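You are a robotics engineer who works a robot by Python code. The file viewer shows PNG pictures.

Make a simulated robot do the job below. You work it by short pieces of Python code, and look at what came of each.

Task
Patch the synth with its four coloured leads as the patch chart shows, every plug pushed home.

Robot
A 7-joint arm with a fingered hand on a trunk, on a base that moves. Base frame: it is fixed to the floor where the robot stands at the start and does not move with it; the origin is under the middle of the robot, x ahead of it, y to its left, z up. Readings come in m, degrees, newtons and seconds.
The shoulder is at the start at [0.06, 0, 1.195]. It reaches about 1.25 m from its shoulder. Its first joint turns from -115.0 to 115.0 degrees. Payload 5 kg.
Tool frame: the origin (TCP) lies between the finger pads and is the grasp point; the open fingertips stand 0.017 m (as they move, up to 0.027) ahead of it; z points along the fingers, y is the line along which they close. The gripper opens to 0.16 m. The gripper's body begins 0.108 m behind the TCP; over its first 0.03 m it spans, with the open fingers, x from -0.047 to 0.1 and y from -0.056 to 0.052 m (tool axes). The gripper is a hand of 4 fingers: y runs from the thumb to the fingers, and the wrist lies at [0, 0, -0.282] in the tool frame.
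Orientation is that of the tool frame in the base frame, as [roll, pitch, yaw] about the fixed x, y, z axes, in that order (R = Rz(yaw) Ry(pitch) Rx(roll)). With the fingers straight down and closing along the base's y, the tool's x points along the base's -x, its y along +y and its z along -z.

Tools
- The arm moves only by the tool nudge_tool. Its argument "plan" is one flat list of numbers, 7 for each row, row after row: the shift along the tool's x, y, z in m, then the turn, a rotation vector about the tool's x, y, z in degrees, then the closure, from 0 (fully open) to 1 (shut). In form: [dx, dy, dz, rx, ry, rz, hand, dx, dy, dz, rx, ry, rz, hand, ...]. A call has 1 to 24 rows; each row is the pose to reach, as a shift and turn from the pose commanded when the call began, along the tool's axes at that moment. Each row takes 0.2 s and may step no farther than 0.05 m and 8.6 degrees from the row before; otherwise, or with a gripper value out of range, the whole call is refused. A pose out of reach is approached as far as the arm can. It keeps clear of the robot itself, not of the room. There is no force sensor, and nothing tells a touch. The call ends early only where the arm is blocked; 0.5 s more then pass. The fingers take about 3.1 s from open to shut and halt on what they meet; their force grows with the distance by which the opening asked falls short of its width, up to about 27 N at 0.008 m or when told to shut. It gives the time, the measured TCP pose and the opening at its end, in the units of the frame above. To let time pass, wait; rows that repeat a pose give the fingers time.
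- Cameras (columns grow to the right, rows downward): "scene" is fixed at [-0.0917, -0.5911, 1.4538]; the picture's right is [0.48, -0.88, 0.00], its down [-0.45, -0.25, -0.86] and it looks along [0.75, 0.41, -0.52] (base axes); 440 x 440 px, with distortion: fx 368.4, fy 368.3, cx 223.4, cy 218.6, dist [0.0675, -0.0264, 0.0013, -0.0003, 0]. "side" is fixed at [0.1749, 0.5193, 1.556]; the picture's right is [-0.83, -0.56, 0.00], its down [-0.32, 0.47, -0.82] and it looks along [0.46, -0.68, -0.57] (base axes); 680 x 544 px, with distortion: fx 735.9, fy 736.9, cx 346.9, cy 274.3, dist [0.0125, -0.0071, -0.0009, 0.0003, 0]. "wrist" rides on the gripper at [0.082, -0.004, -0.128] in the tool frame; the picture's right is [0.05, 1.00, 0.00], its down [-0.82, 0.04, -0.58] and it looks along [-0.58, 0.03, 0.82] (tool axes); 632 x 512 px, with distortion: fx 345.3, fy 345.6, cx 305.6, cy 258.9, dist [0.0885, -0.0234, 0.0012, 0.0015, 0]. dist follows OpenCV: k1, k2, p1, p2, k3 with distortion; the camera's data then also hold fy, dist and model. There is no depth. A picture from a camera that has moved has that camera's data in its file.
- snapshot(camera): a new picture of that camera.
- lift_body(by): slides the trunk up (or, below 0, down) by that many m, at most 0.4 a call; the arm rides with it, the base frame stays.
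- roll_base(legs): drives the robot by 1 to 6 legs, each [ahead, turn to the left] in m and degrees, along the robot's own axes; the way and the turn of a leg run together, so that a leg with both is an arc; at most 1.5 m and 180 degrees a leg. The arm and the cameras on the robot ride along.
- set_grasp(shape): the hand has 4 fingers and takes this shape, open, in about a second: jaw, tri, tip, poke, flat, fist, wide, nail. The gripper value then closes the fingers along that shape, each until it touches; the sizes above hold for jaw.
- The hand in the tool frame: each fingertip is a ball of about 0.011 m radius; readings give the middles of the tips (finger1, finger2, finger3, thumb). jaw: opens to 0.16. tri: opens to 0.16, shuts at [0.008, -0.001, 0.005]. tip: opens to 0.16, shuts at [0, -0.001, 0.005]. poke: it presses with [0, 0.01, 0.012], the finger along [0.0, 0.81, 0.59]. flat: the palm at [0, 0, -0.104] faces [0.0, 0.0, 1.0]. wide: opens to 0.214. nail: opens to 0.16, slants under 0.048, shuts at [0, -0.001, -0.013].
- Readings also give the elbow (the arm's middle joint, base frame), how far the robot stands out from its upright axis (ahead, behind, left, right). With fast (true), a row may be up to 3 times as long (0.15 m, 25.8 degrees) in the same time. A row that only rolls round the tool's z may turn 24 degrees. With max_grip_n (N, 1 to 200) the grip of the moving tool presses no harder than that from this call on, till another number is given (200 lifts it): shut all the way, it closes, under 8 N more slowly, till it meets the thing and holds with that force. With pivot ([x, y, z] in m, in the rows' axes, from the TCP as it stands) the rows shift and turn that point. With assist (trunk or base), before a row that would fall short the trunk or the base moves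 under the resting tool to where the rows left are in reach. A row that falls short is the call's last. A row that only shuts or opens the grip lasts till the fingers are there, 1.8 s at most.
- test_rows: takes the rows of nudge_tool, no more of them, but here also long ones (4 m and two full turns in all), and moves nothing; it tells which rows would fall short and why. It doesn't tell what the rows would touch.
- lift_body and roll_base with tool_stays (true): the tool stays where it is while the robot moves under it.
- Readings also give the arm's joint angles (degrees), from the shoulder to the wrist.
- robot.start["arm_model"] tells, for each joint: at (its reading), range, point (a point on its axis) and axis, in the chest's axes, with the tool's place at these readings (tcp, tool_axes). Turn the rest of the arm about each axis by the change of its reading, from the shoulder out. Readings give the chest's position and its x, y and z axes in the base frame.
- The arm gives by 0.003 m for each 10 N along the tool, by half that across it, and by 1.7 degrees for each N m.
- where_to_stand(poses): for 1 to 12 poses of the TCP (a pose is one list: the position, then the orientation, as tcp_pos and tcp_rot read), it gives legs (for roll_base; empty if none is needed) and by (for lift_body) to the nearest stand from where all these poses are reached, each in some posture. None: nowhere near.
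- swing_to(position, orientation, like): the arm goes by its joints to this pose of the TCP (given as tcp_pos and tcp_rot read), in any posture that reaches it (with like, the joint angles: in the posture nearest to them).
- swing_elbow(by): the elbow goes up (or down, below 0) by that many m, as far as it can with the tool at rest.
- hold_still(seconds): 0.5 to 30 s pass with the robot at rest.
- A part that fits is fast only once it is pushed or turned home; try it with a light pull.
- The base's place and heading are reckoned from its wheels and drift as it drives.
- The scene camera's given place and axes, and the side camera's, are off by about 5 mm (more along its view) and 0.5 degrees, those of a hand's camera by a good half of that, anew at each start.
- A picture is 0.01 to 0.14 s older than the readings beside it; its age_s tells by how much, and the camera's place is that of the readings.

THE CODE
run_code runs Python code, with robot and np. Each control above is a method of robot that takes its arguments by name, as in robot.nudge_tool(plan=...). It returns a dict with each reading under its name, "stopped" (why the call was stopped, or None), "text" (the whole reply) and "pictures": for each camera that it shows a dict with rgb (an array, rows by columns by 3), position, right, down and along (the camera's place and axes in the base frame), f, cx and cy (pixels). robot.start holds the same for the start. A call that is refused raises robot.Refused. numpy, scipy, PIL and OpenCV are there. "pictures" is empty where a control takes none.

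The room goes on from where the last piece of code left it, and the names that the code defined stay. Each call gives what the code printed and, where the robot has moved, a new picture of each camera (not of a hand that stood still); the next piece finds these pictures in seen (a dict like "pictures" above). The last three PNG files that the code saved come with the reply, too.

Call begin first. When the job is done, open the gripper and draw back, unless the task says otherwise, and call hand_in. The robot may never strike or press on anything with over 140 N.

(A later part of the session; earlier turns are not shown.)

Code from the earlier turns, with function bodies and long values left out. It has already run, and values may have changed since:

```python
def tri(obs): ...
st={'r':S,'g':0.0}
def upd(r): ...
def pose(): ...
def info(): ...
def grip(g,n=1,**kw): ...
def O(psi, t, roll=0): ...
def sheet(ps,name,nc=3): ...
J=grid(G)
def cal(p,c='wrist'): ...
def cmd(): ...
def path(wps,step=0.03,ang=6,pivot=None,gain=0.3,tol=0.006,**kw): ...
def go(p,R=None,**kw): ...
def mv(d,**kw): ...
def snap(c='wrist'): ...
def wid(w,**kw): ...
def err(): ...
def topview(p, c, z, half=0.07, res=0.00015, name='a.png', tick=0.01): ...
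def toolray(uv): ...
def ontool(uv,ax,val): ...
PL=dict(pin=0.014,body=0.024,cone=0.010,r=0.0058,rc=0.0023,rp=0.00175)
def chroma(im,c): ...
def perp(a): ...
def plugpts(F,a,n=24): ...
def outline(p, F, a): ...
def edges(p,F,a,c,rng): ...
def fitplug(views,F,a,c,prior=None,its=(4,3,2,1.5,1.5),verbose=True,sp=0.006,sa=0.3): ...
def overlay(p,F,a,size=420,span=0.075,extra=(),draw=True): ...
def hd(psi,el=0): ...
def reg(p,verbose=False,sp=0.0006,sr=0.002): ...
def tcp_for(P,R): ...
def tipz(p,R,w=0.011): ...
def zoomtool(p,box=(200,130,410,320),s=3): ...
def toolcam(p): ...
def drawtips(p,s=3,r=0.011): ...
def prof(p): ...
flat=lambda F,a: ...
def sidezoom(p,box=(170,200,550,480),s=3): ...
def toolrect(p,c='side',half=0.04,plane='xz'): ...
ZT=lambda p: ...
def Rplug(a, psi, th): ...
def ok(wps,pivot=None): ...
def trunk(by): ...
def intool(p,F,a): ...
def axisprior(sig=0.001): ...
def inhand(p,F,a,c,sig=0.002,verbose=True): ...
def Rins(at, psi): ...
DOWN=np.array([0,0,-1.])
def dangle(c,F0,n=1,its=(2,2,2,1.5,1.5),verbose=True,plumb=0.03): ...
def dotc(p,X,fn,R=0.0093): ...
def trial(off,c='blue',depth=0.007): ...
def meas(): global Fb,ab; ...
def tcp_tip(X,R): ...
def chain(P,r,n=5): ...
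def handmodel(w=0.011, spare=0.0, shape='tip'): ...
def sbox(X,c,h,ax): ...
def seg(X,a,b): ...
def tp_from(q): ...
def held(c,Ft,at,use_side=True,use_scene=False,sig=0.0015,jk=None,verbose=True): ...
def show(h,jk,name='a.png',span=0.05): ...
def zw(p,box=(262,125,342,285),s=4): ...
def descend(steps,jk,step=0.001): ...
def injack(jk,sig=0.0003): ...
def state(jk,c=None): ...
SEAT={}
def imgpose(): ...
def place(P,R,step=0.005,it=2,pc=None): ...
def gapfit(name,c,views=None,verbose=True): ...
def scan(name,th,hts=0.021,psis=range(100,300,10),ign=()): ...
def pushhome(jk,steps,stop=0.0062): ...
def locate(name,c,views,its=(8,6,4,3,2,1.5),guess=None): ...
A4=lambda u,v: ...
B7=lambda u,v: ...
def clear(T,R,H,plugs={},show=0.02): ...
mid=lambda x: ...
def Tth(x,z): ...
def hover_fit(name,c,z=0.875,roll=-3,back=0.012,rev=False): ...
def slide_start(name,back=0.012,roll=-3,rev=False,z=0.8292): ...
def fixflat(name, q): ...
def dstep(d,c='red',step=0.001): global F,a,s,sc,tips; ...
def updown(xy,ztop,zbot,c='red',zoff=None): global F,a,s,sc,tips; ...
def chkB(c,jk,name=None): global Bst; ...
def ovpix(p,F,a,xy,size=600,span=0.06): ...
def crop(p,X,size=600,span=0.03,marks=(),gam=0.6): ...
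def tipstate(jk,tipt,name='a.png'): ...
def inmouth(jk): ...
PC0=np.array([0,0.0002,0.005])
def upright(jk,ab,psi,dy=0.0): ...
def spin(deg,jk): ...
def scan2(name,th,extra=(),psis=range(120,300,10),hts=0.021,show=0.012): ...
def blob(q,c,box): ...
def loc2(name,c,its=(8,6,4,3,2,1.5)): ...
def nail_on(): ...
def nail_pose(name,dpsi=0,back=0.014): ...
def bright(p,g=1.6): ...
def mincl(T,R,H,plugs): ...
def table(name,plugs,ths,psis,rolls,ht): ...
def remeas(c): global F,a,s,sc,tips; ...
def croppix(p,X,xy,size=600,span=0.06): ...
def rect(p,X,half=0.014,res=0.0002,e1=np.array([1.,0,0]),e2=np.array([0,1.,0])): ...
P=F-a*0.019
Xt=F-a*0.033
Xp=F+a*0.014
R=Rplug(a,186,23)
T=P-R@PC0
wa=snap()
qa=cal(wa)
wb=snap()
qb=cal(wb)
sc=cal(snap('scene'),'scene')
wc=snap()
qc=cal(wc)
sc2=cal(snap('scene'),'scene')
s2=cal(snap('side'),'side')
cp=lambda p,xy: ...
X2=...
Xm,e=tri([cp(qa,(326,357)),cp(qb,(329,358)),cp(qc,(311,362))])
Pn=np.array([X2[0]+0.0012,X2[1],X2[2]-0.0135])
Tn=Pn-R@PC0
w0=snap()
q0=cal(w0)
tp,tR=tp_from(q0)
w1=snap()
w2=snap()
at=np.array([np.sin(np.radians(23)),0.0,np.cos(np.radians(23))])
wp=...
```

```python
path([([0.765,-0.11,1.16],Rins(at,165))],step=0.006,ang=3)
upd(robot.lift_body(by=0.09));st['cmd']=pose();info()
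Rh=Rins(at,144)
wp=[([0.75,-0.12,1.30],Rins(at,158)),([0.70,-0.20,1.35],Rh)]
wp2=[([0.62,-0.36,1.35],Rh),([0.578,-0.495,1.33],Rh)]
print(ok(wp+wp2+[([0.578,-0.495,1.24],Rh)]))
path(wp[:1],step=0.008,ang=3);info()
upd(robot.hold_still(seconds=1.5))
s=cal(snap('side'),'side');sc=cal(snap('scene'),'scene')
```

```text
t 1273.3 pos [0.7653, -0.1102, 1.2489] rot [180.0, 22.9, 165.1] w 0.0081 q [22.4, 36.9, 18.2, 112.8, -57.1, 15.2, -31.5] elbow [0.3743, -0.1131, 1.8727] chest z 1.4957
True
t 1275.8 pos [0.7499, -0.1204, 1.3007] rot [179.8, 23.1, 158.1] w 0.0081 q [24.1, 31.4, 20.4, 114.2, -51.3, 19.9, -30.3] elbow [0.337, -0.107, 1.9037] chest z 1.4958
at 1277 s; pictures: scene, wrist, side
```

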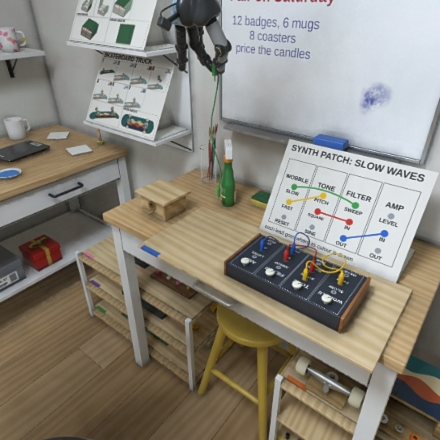

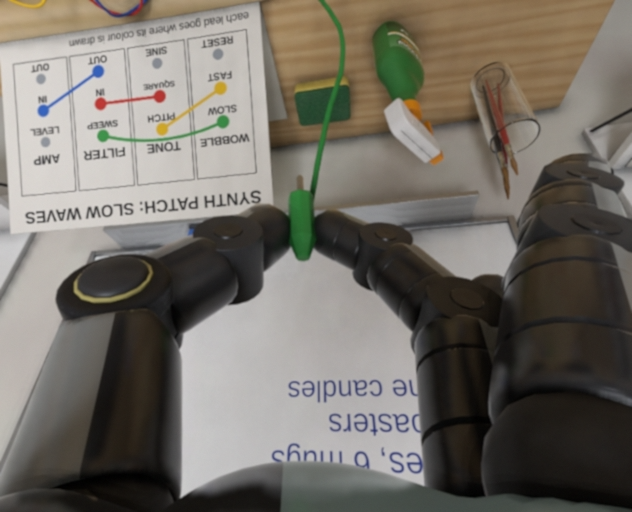

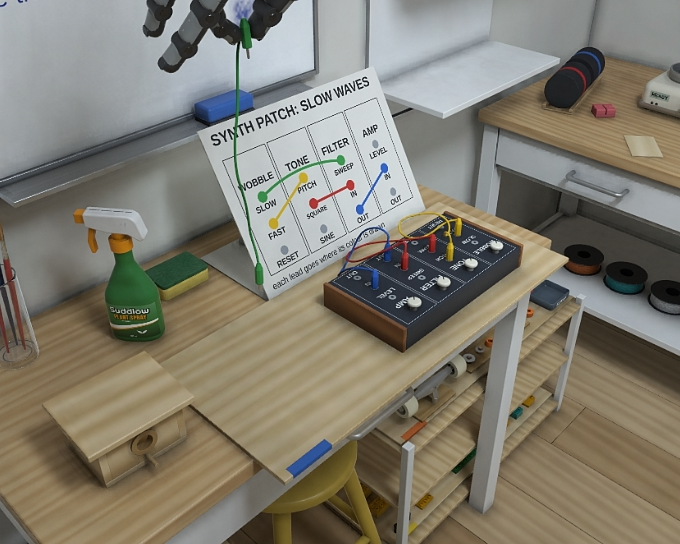

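```python
X=np.array([0.75,-0.12,0.92])
sheet([crop(s,X,600,0.15,[(X,(255,0,255))],gam=0.8),crop(sc,X,600,0.15,[(X,(255,0,255))],gam=0.8)],'a.png',2)
w=snap();q=cal(w);tp,tR=tp_from(q);Xh=tp+tR@PC0
sheet([crop(p,Xh-[0,0,0.012],600,0.1,[(Xh,(255,0,255)),(tp+tR@(PC0+at*0.033),(0,255,255))],gam=0.7) for p in(q,s,sc)],'b.png',3)
```

```text
at 1277 s; pictures: a.png, b.png
```

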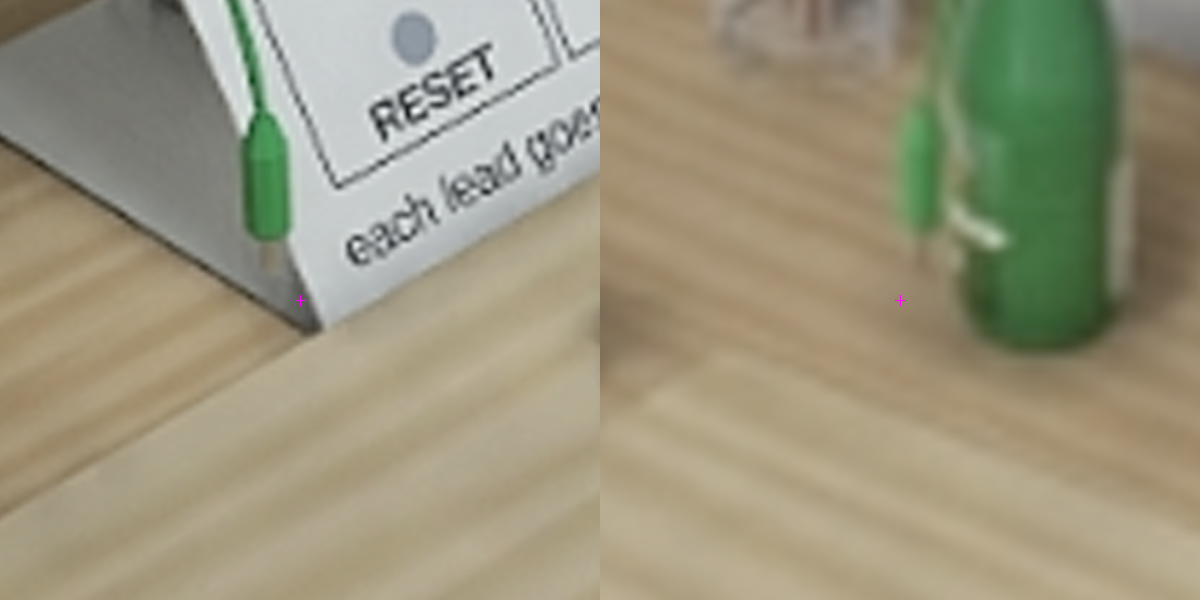

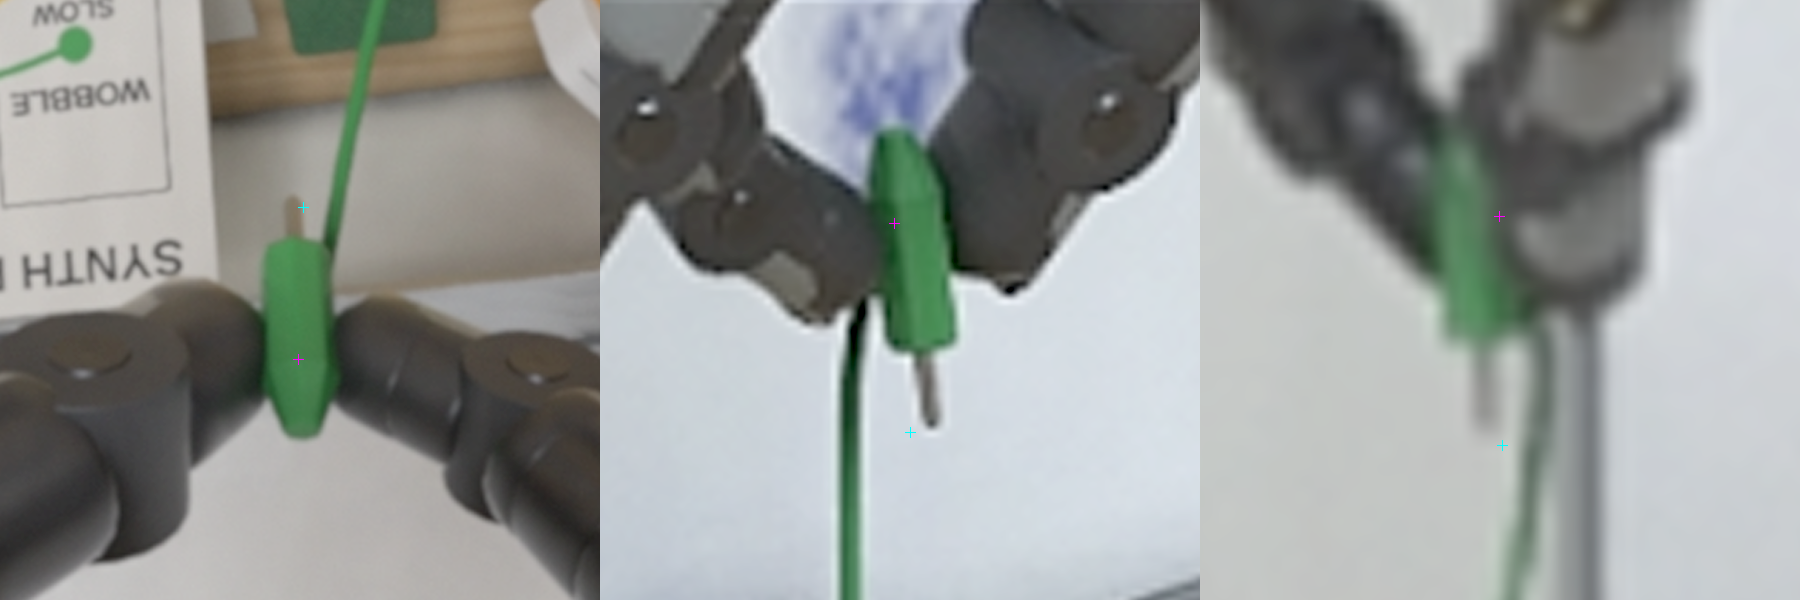

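```python
cp=lambda p,xy:(p,croppix(p,X,xy,600,0.15))
Xf,e=tri([cp(s,(268,232)),cp(sc,(321,225))]);Xt_,e2=tri([cp(s,(262,115)),cp(sc,(322,103))]);print(Xf,e,Xt_,e2,(Xf-Xt_)/np.linalg.norm(Xf-Xt_))
F,a,tips,s,sc=dangle('green',Xf,n=2,plumb=0.2);print(tips,cmd()[0]-tips[-1])
if ok(wp[1:]+wp2): path(wp[1:]+wp2,step=0.012,ang=3);info()
upd(robot.hold_still(seconds=2))
s=cal(snap('side'),'side');sc=cal(snap('scene'),'scene')
X=cmd()[0]+[0.005,0,-0.36]
sheet([crop(s,X,600,0.15,[(X,(255,0,255))],gam=0.8),crop(sc,X,600,0.15,[(X,(255,0,255))],gam=0.8)],'a.png',2)
```

```text
[ 0.7596 -0.1208  0.9367] [0.0002, 0.0002] [ 0.7591 -0.1217  0.9711] [0.0001, 0.0001] [ 0.013   0.0274 -0.9995]
green F [ 0.7592 -0.1206  0.9394] a [ 0.0342  0.0145 -0.9993] psi 23.0 el -87.9 med 0.24 n [43, 41] sd [0.53 0.53 0.41] [1.5 1.6]
green F [ 0.7592 -0.1206  0.9394] a [ 0.0334  0.0163 -0.9993] psi 25.9 el -87.9 med 0.23 n [43, 41] sd [0.52 0.52 0.4 ] [1.5 1.6]
[[ 0.7596 -0.1204  0.9254]
 [ 0.7597 -0.1203  0.9254]] [-0.0097  0.0002  0.3748]
t 1285.8 pos [0.5749, -0.4948, 1.3303] rot [179.9, 23.0, 143.6] w 0.0081 q [69.7, 32.0, 30.9, 111.5, -36.0, 20.6, -67.9] elbow [0.1835, -0.269, 1.9022] chest z 1.496
at 1289 s; pictures: scene, wrist, side, a.png
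```

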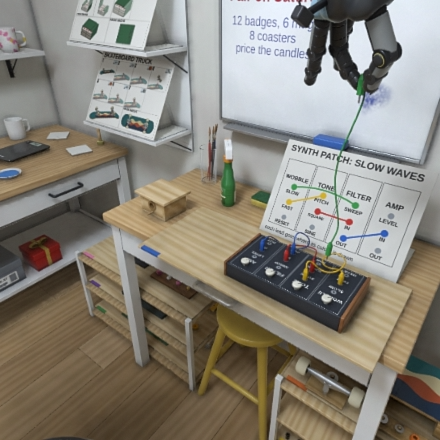

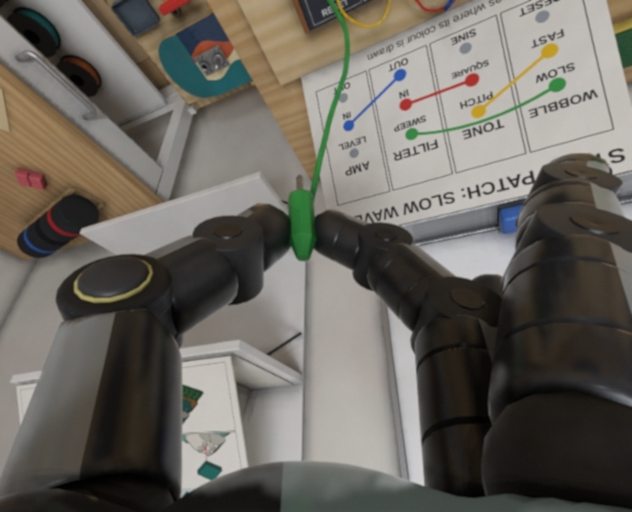

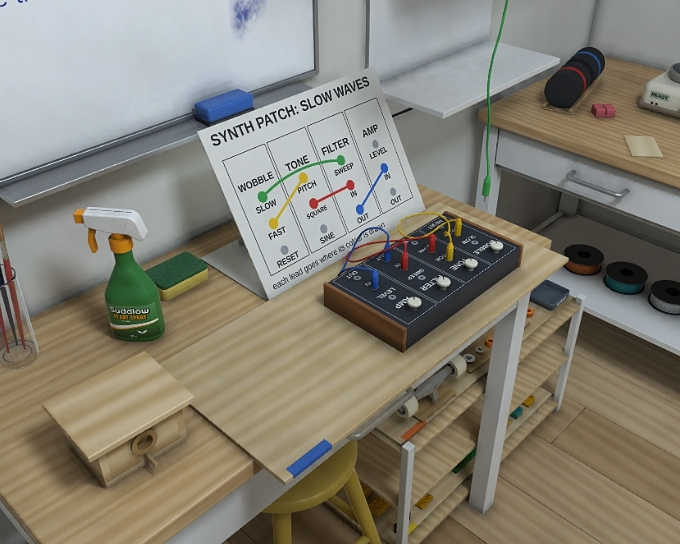

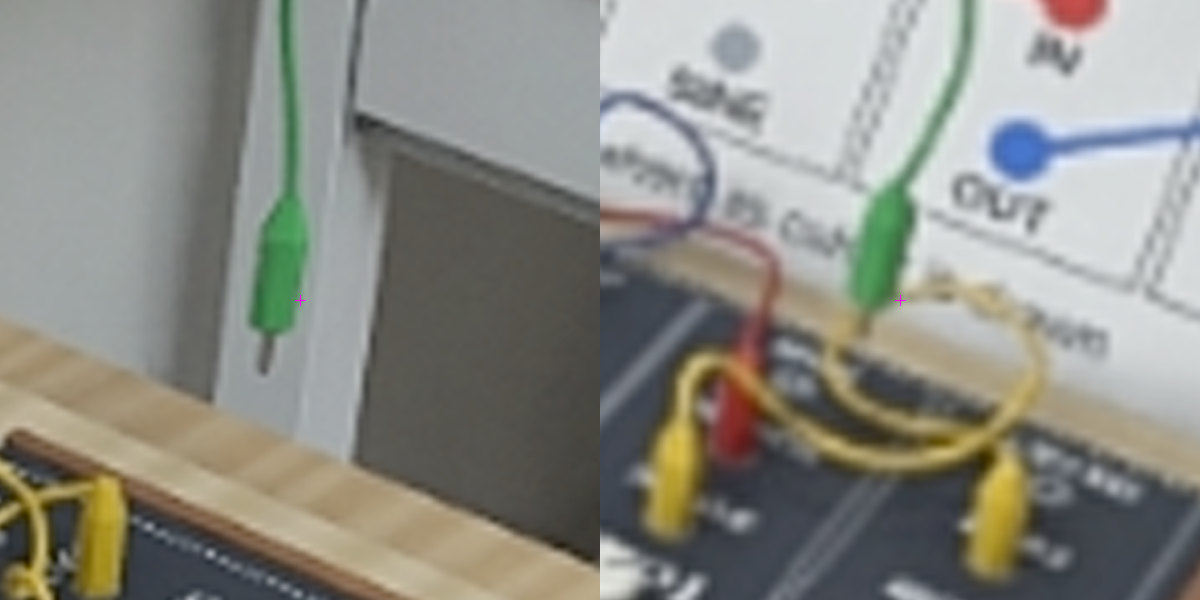

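```python
cp=lambda p,xy:(p,croppix(p,X,xy,600,0.15))
Xf,e=tri([cp(s,(272,322)),cp(sc,(273,300))]);print(Xf,e)
F,a,tips,s,sc=dangle('green',Xf,n=1,plumb=0.1);print(tips)
F,a,tips,s,sc=dangle('green',F,n=2,plumb=0.002);print(tips)
jk=J['slow'];jA=J['fil_sweep'];aim=jk+np.array([-0.0003,0.0001,0.0]);Rc=cmd()[1]
off=cmd()[0]-tips[-1];print(off);zoff=off[2]+aim[2]
xy=(aim+off)[:2]
print(ok([([xy[0],xy[1],zoff],Rc),([0.64,-0.49,1.17],Rc),([0.69,-0.44,1.07],Rc),([0.65,-0.38,0.99],Rc),(tcp_for(jA+[0,0,0.02],Rc),Rc)]))
go([xy[0],xy[1],cmd()[0][2]+0.003],step=0.003,gain=0);upd(robot.hold_still(seconds=1.5))
go([xy[0],xy[1],zoff+0.02],step=0.004,gain=0)
e=updown(xy,zoff+0.024,zoff+0.008,'green',zoff);info()
sheet([overlay(p,F,a,600,0.075,extra=[jk]) for p in(s,sc)],'b.png',2)
```

```text
[ 0.5858 -0.4884  0.9656] [0.0003, 0.0003]
green F [ 0.5823 -0.4941  0.9681] a [ 0.0239  0.0478 -0.9986] psi 63.5 el -86.9 med 0.27 n [31, 43] sd [0.44 0.65 0.37] [1.5 1.2]
[[ 0.5826 -0.4935  0.9541]]
green F [ 0.5819 -0.4954  0.968 ] a [ 0.0003  0.0002 -1.    ] psi 33.0 el -90.0 med 0.29 n [43, 43] sd [0.24 0.27 0.34] [0.1 0.1]
green F [ 0.5819 -0.4953  0.968 ] a [ 0.0003  0.0002 -1.    ] psi 34.7 el -90.0 med 0.27 n [43, 43] sd [0.24 0.26 0.33] [0.1 0.1]
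[[ 0.5819 -0.4954  0.954 ]
 [ 0.5819 -0.4953  0.954 ]]
[-0.0048  0.0004  0.3761]
True
[ 0.5973 -0.514   1.238 ] [-0.0014  0.0001  0.0001] tip-aim [-2.52 -5.96  7.56] 1301.7
t 1301.7 pos [0.5959, -0.5139, 1.2381] rot [179.9, 23.0, 143.6] w 0.0081 q [61.0, 40.5, 20.5, 108.3, -41.1, 13.2, -62.8] elbow [0.2421, -0.3024, 1.8507] chest z 1.496
at 1302 s; pictures: scene, wrist, side, b.png
```

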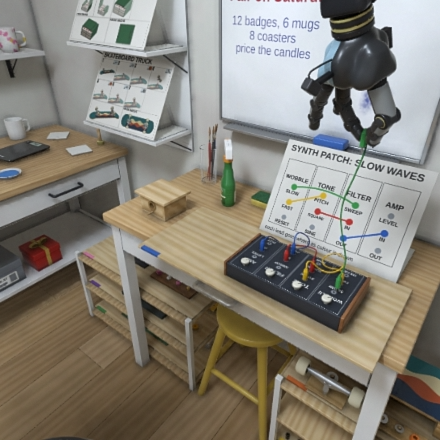

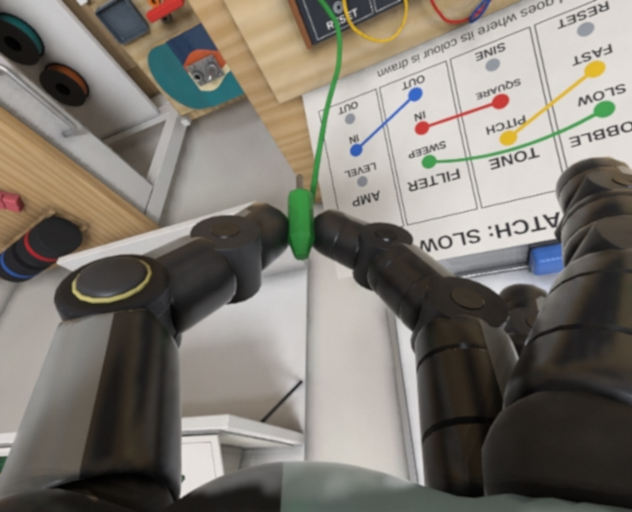

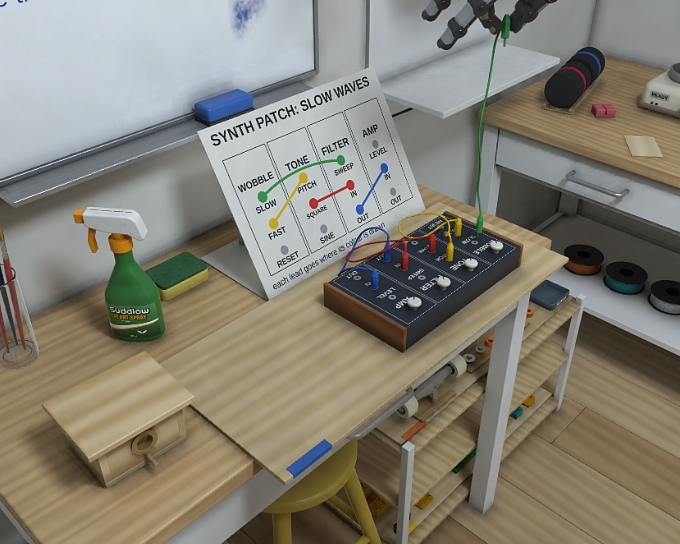

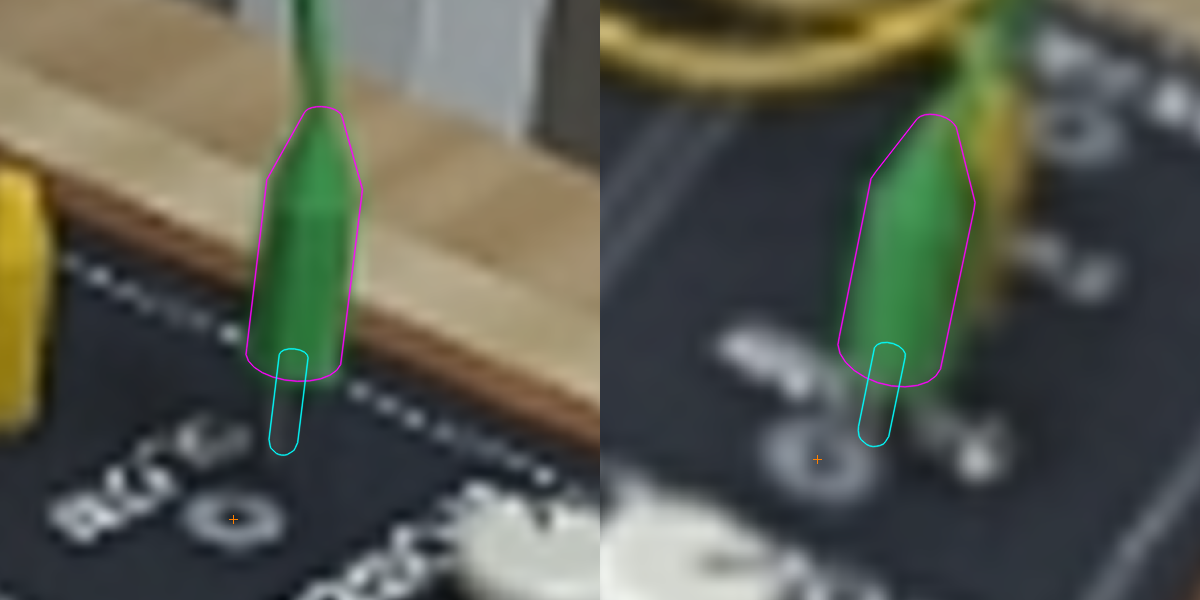

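```python
for i in range(6):
    upd(robot.hold_still(seconds=0.5));e=remeas('green')
print(st['r']['gripper_width'],st['r']['fingertips'])
sheet([overlay(p,F,a,600,0.075,extra=[jk]) for p in(s,sc)],'b.png',2)
```

```text
again [-2.39 -6.03  7.58]
  again [-2.38 -6.04  7.6 ]
  again [-2.39 -6.06  7.63]
  again [-2.39 -6.    7.62]
  again [-2.38 -6.06  7.59]
  again [-2.37 -6.01  7.57]
0.0081 [[0.03, 0.1068, -0.0025], [-0.0004, 0.0126, 0.0058], [-0.0303, 0.107, -0.0018], [0.0001, -0.0165, 0.0031]]
at 1305 s; pictures: scene, wrist, side, b.png
```

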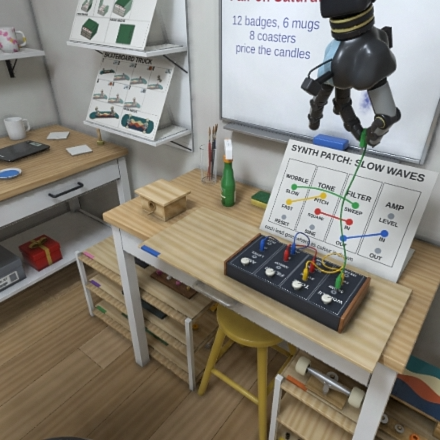

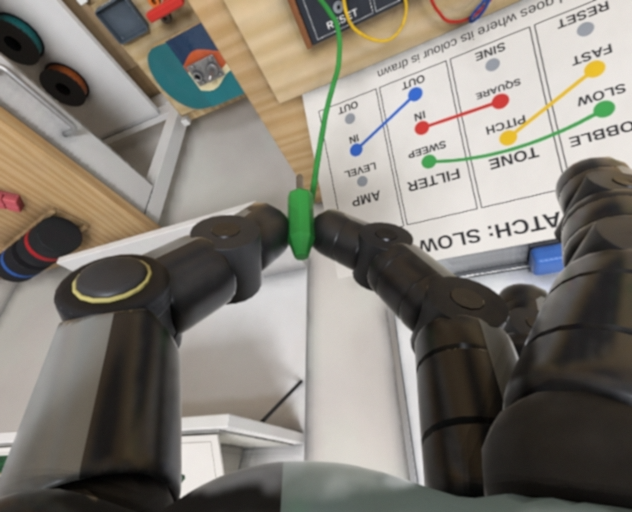

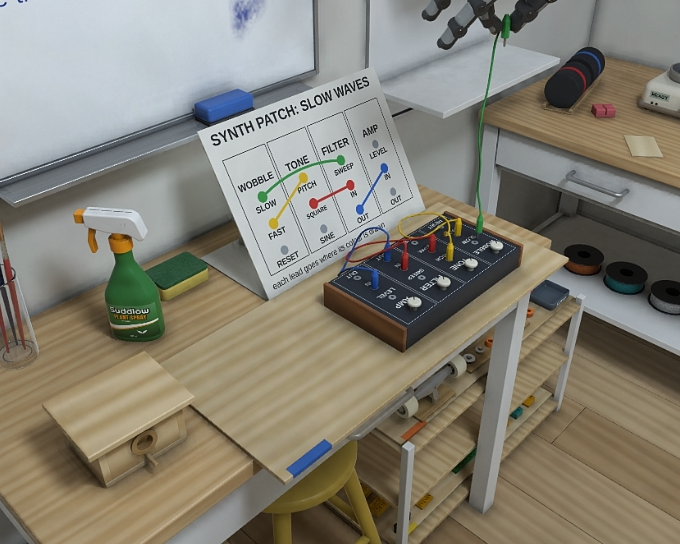

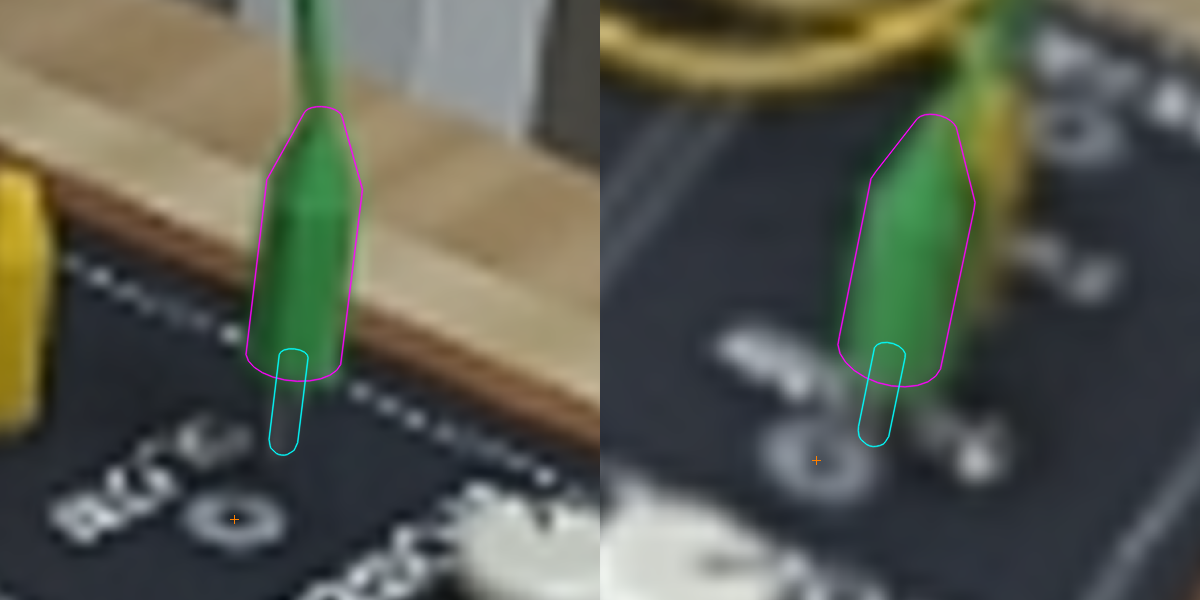

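```python
zoff=cmd()[0][2]-e[2];xy=cmd()[0][:2]-e[:2]
path([([cmd()[0][0],cmd()[0][1],zoff+0.014],Rc),([xy[0],xy[1],zoff+0.018],Rc)],step=0.0012,gain=0)
e=updown(xy,zoff+0.022,zoff+0.008,'green',zoff);upd(robot.hold_still(seconds=0.7));e=remeas('green')
def avgsnap(c,n=4):
    ps=[snap(c) for i in range(n)];p=dict(ps[-1]);p['rgb']=np.mean([x['rgb'].astype(float) for x in ps],0).round().astype(np.uint8);p.pop('_ch',None);return cal(p,c)
s=avgsnap('side');sc=avgsnap('scene')
F1,a1=fitplug([s,sc],F,DOWN,'green',prior=lambda F,a:a[:2]/0.1);print('tip-jack',(F1+a1*PL['pin']-jk)*1000)
sheet([crop(p,jk+[0,0,0.018],700,0.06,[(jk,(255,128,0)),(F+DOWN*PL['pin'],(0,255,255)),(F1+a1*PL['pin'],(255,0,255))],gam=0.55) for p in(s,sc)],'b.png',2)
```

```text
[ 0.5996 -0.508   1.2385] [-0.0011  0.0005 -0.001 ] tip-aim [-0.15 -1.09  8.63] 1310.7
  again [-0.17 -0.93  8.48]
green F [ 0.6017 -0.5154  0.8765] a [-0.0156 -0.0043 -0.9999] psi -164.6 el -89.1 med 0.19 n [43, 43] sd [0.35 0.38 0.3 ] [1.2 1.2]
tip-jack [-0.9079 -0.9366  8.4928]
at 1312 s; pictures: scene, wrist, side, b.png
```

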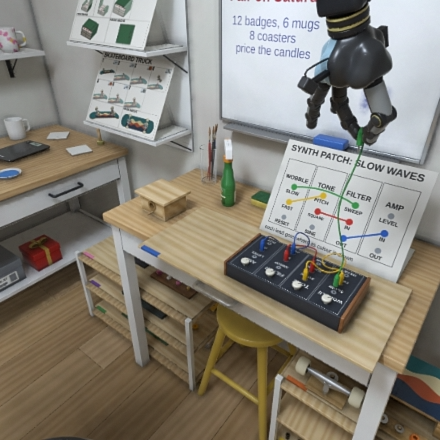

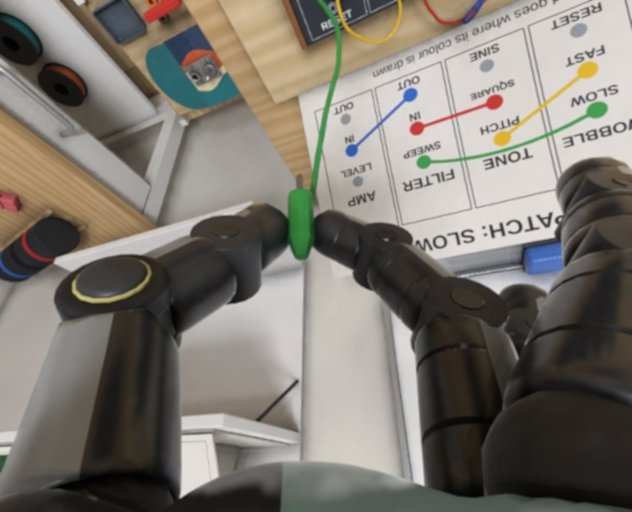

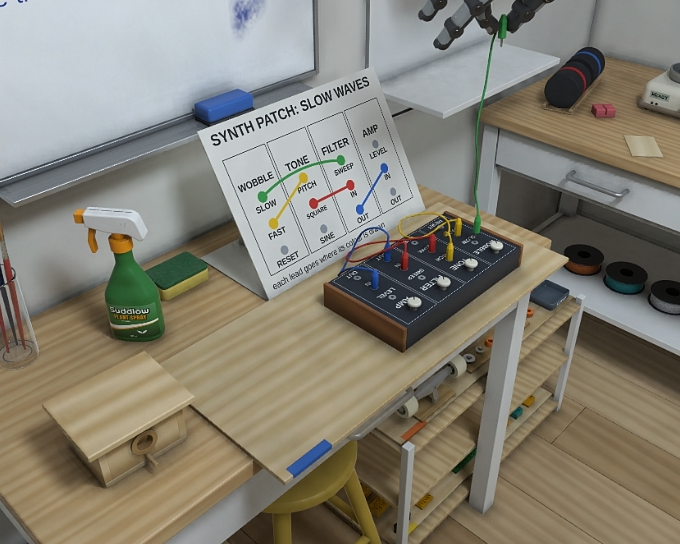

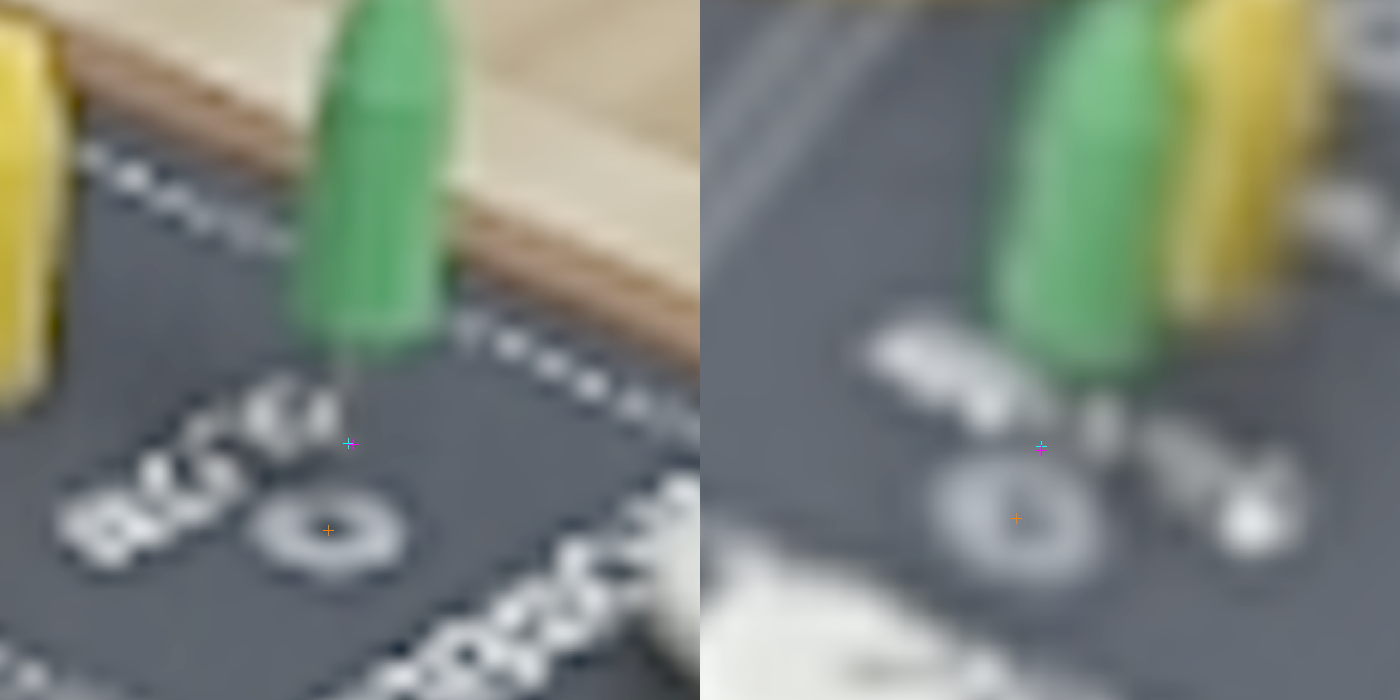

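```python
zoff=cmd()[0][2]-e[2];xy=xy-e[:2]*0.9
ims=[]
for zb in(0.006,0.004,0.0025):
    e=updown(xy,zoff+zb+0.007,zoff+zb,'green',zoff)
    upd(robot.hold_still(seconds=0.5));e=remeas('green')
    ims+=[crop(p,jk+[0,0,0.008],450,0.045,gam=0.6) for p in(s,sc)]
    if np.linalg.norm(e[:2])>0.002: break
    if np.linalg.norm(e[:2])>0.0004: xy=xy-e[:2]*0.6
sheet(ims,'b.png',4)
```

```text
[ 0.5998 -0.5072  1.236 ] [-0.0011  0.001   0.0005] tip-aim [ 0.12 -0.18  6.41] 1313.9
  again [ 0.14 -0.04  6.38]
[ 0.5998 -0.5072  1.234 ] [-0.0015  0.0006 -0.0001] tip-aim [0.35 0.15 4.24] 1316.8
  again [0.36 0.18 3.99]
[ 0.5998 -0.5072  1.2325] [-0.0007  0.0006  0.0003] tip-aim [0.35 0.51 2.53] 1319.5
  again [0.52 0.46 2.47]
at 1320 s; pictures: scene, wrist, side, b.png
```

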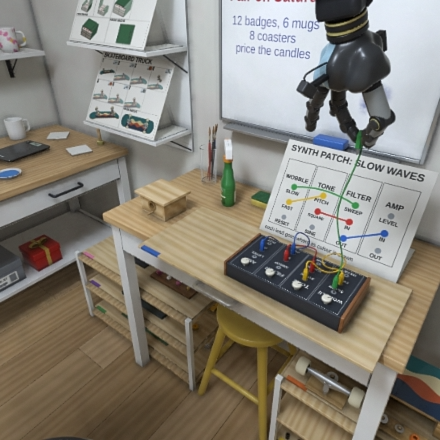

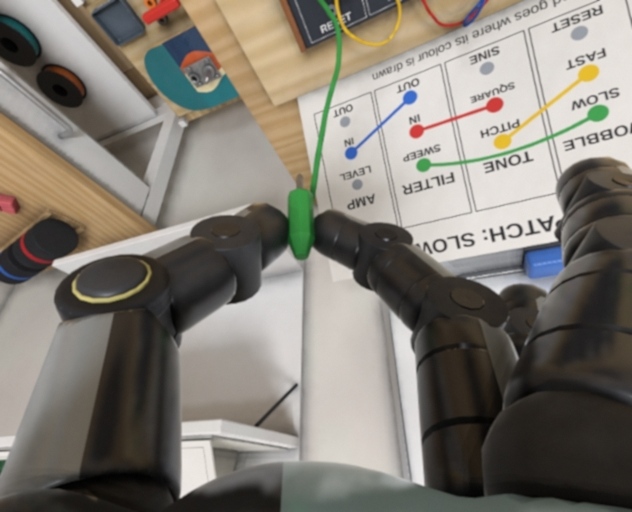

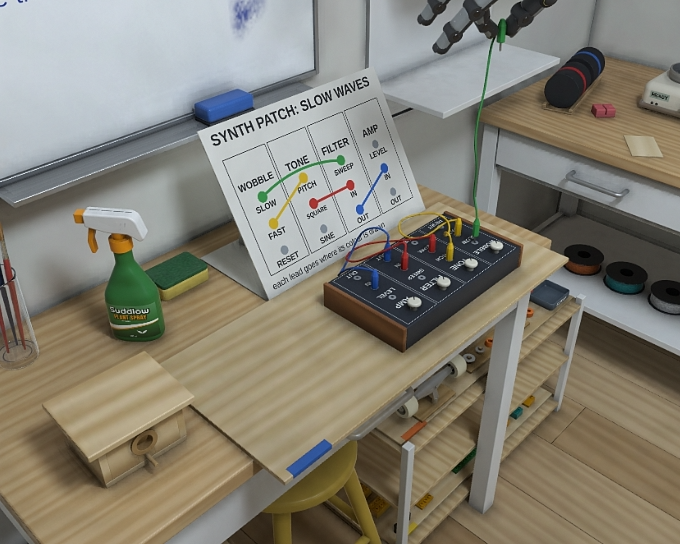

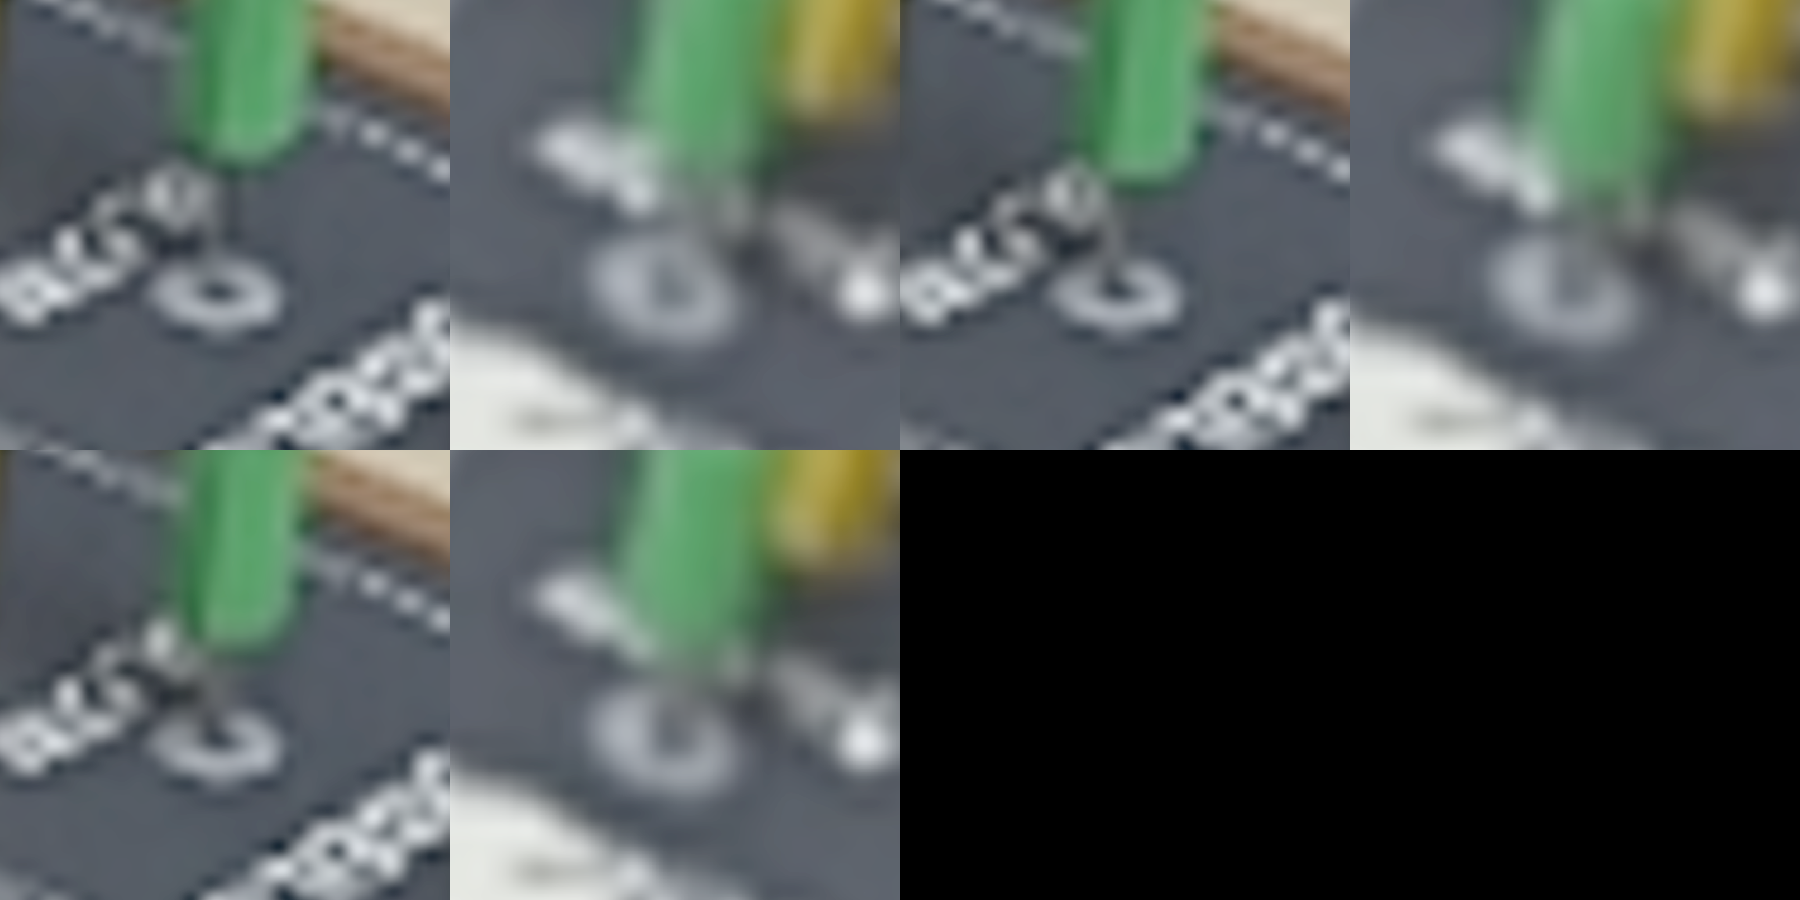

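```python
e=updown(xy,zoff+0.007,zoff+0.0012,'green',zoff)
ims=[crop(p,jk+[0,0,0.008],450,0.045,gam=0.6) for p in(s,sc)]
if np.linalg.norm(e[:2])<0.0012:
    e=updown(xy,zoff+0.006,zoff-0.0005,'green',zoff)
    upd(robot.hold_still(seconds=1.5));e=remeas('green')
    ims+=[crop(p,jk+[0,0,0.008],450,0.045,gam=0.6) for p in(s,sc)]
sheet(ims,'b.png',4)
```

```text
[ 0.5995 -0.5074  1.2312] [-0.0017  0.0008 -0.0002] tip-aim [0.34 0.48 1.37] 1322.3
[ 0.5995 -0.5074  1.2295] [-0.0015 -0.0004  0.0003] tip-aim [-2.04 -0.26  1.04] 1324.9
  again [-0.25  0.09 -0.23]
at 1328 s; pictures: scene, wrist, side, b.png
```

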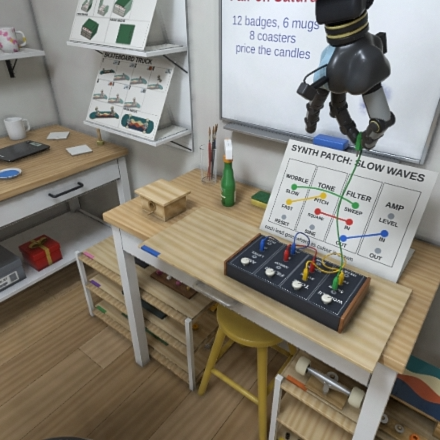

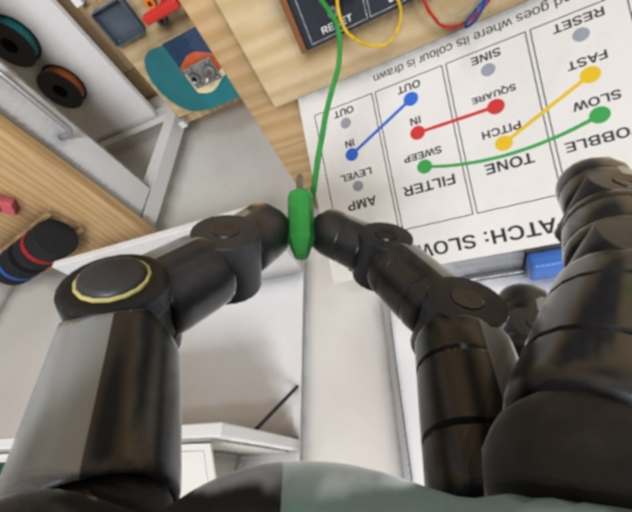

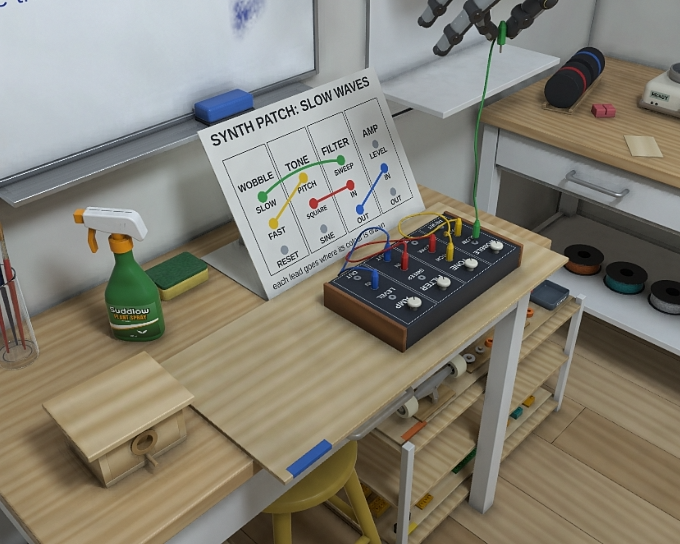

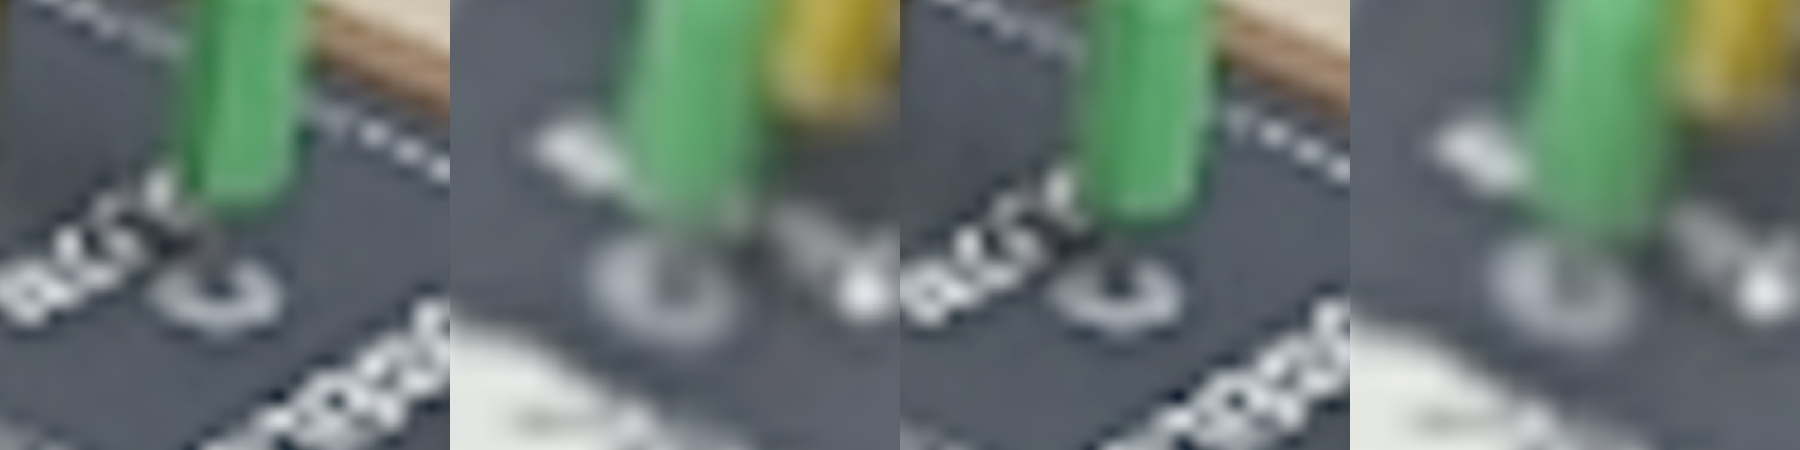

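```python
Bst=(F,a);ims=[]
for d in([0,0,-0.003],[0.001,0,-0.005],[0.003,0.001,-0.008]):
    mv(d,step=0.001,gain=0);s,sc=chkB('green',jk)
    ims+=[crop(p,jk+[0,0,0.014],450,0.06,gam=0.6) for p in(s,sc)]
    if np.linalg.norm((Bst[0]+Bst[1]*PL['pin']-jk)[:2])>0.003: break
sheet(ims,'b.png',4)
```

```text
B tip-jack [12.2 -7.   0.1] a [ 0.13  0.02 -0.99]
at 1330 s; pictures: scene, wrist, side, b.png
```

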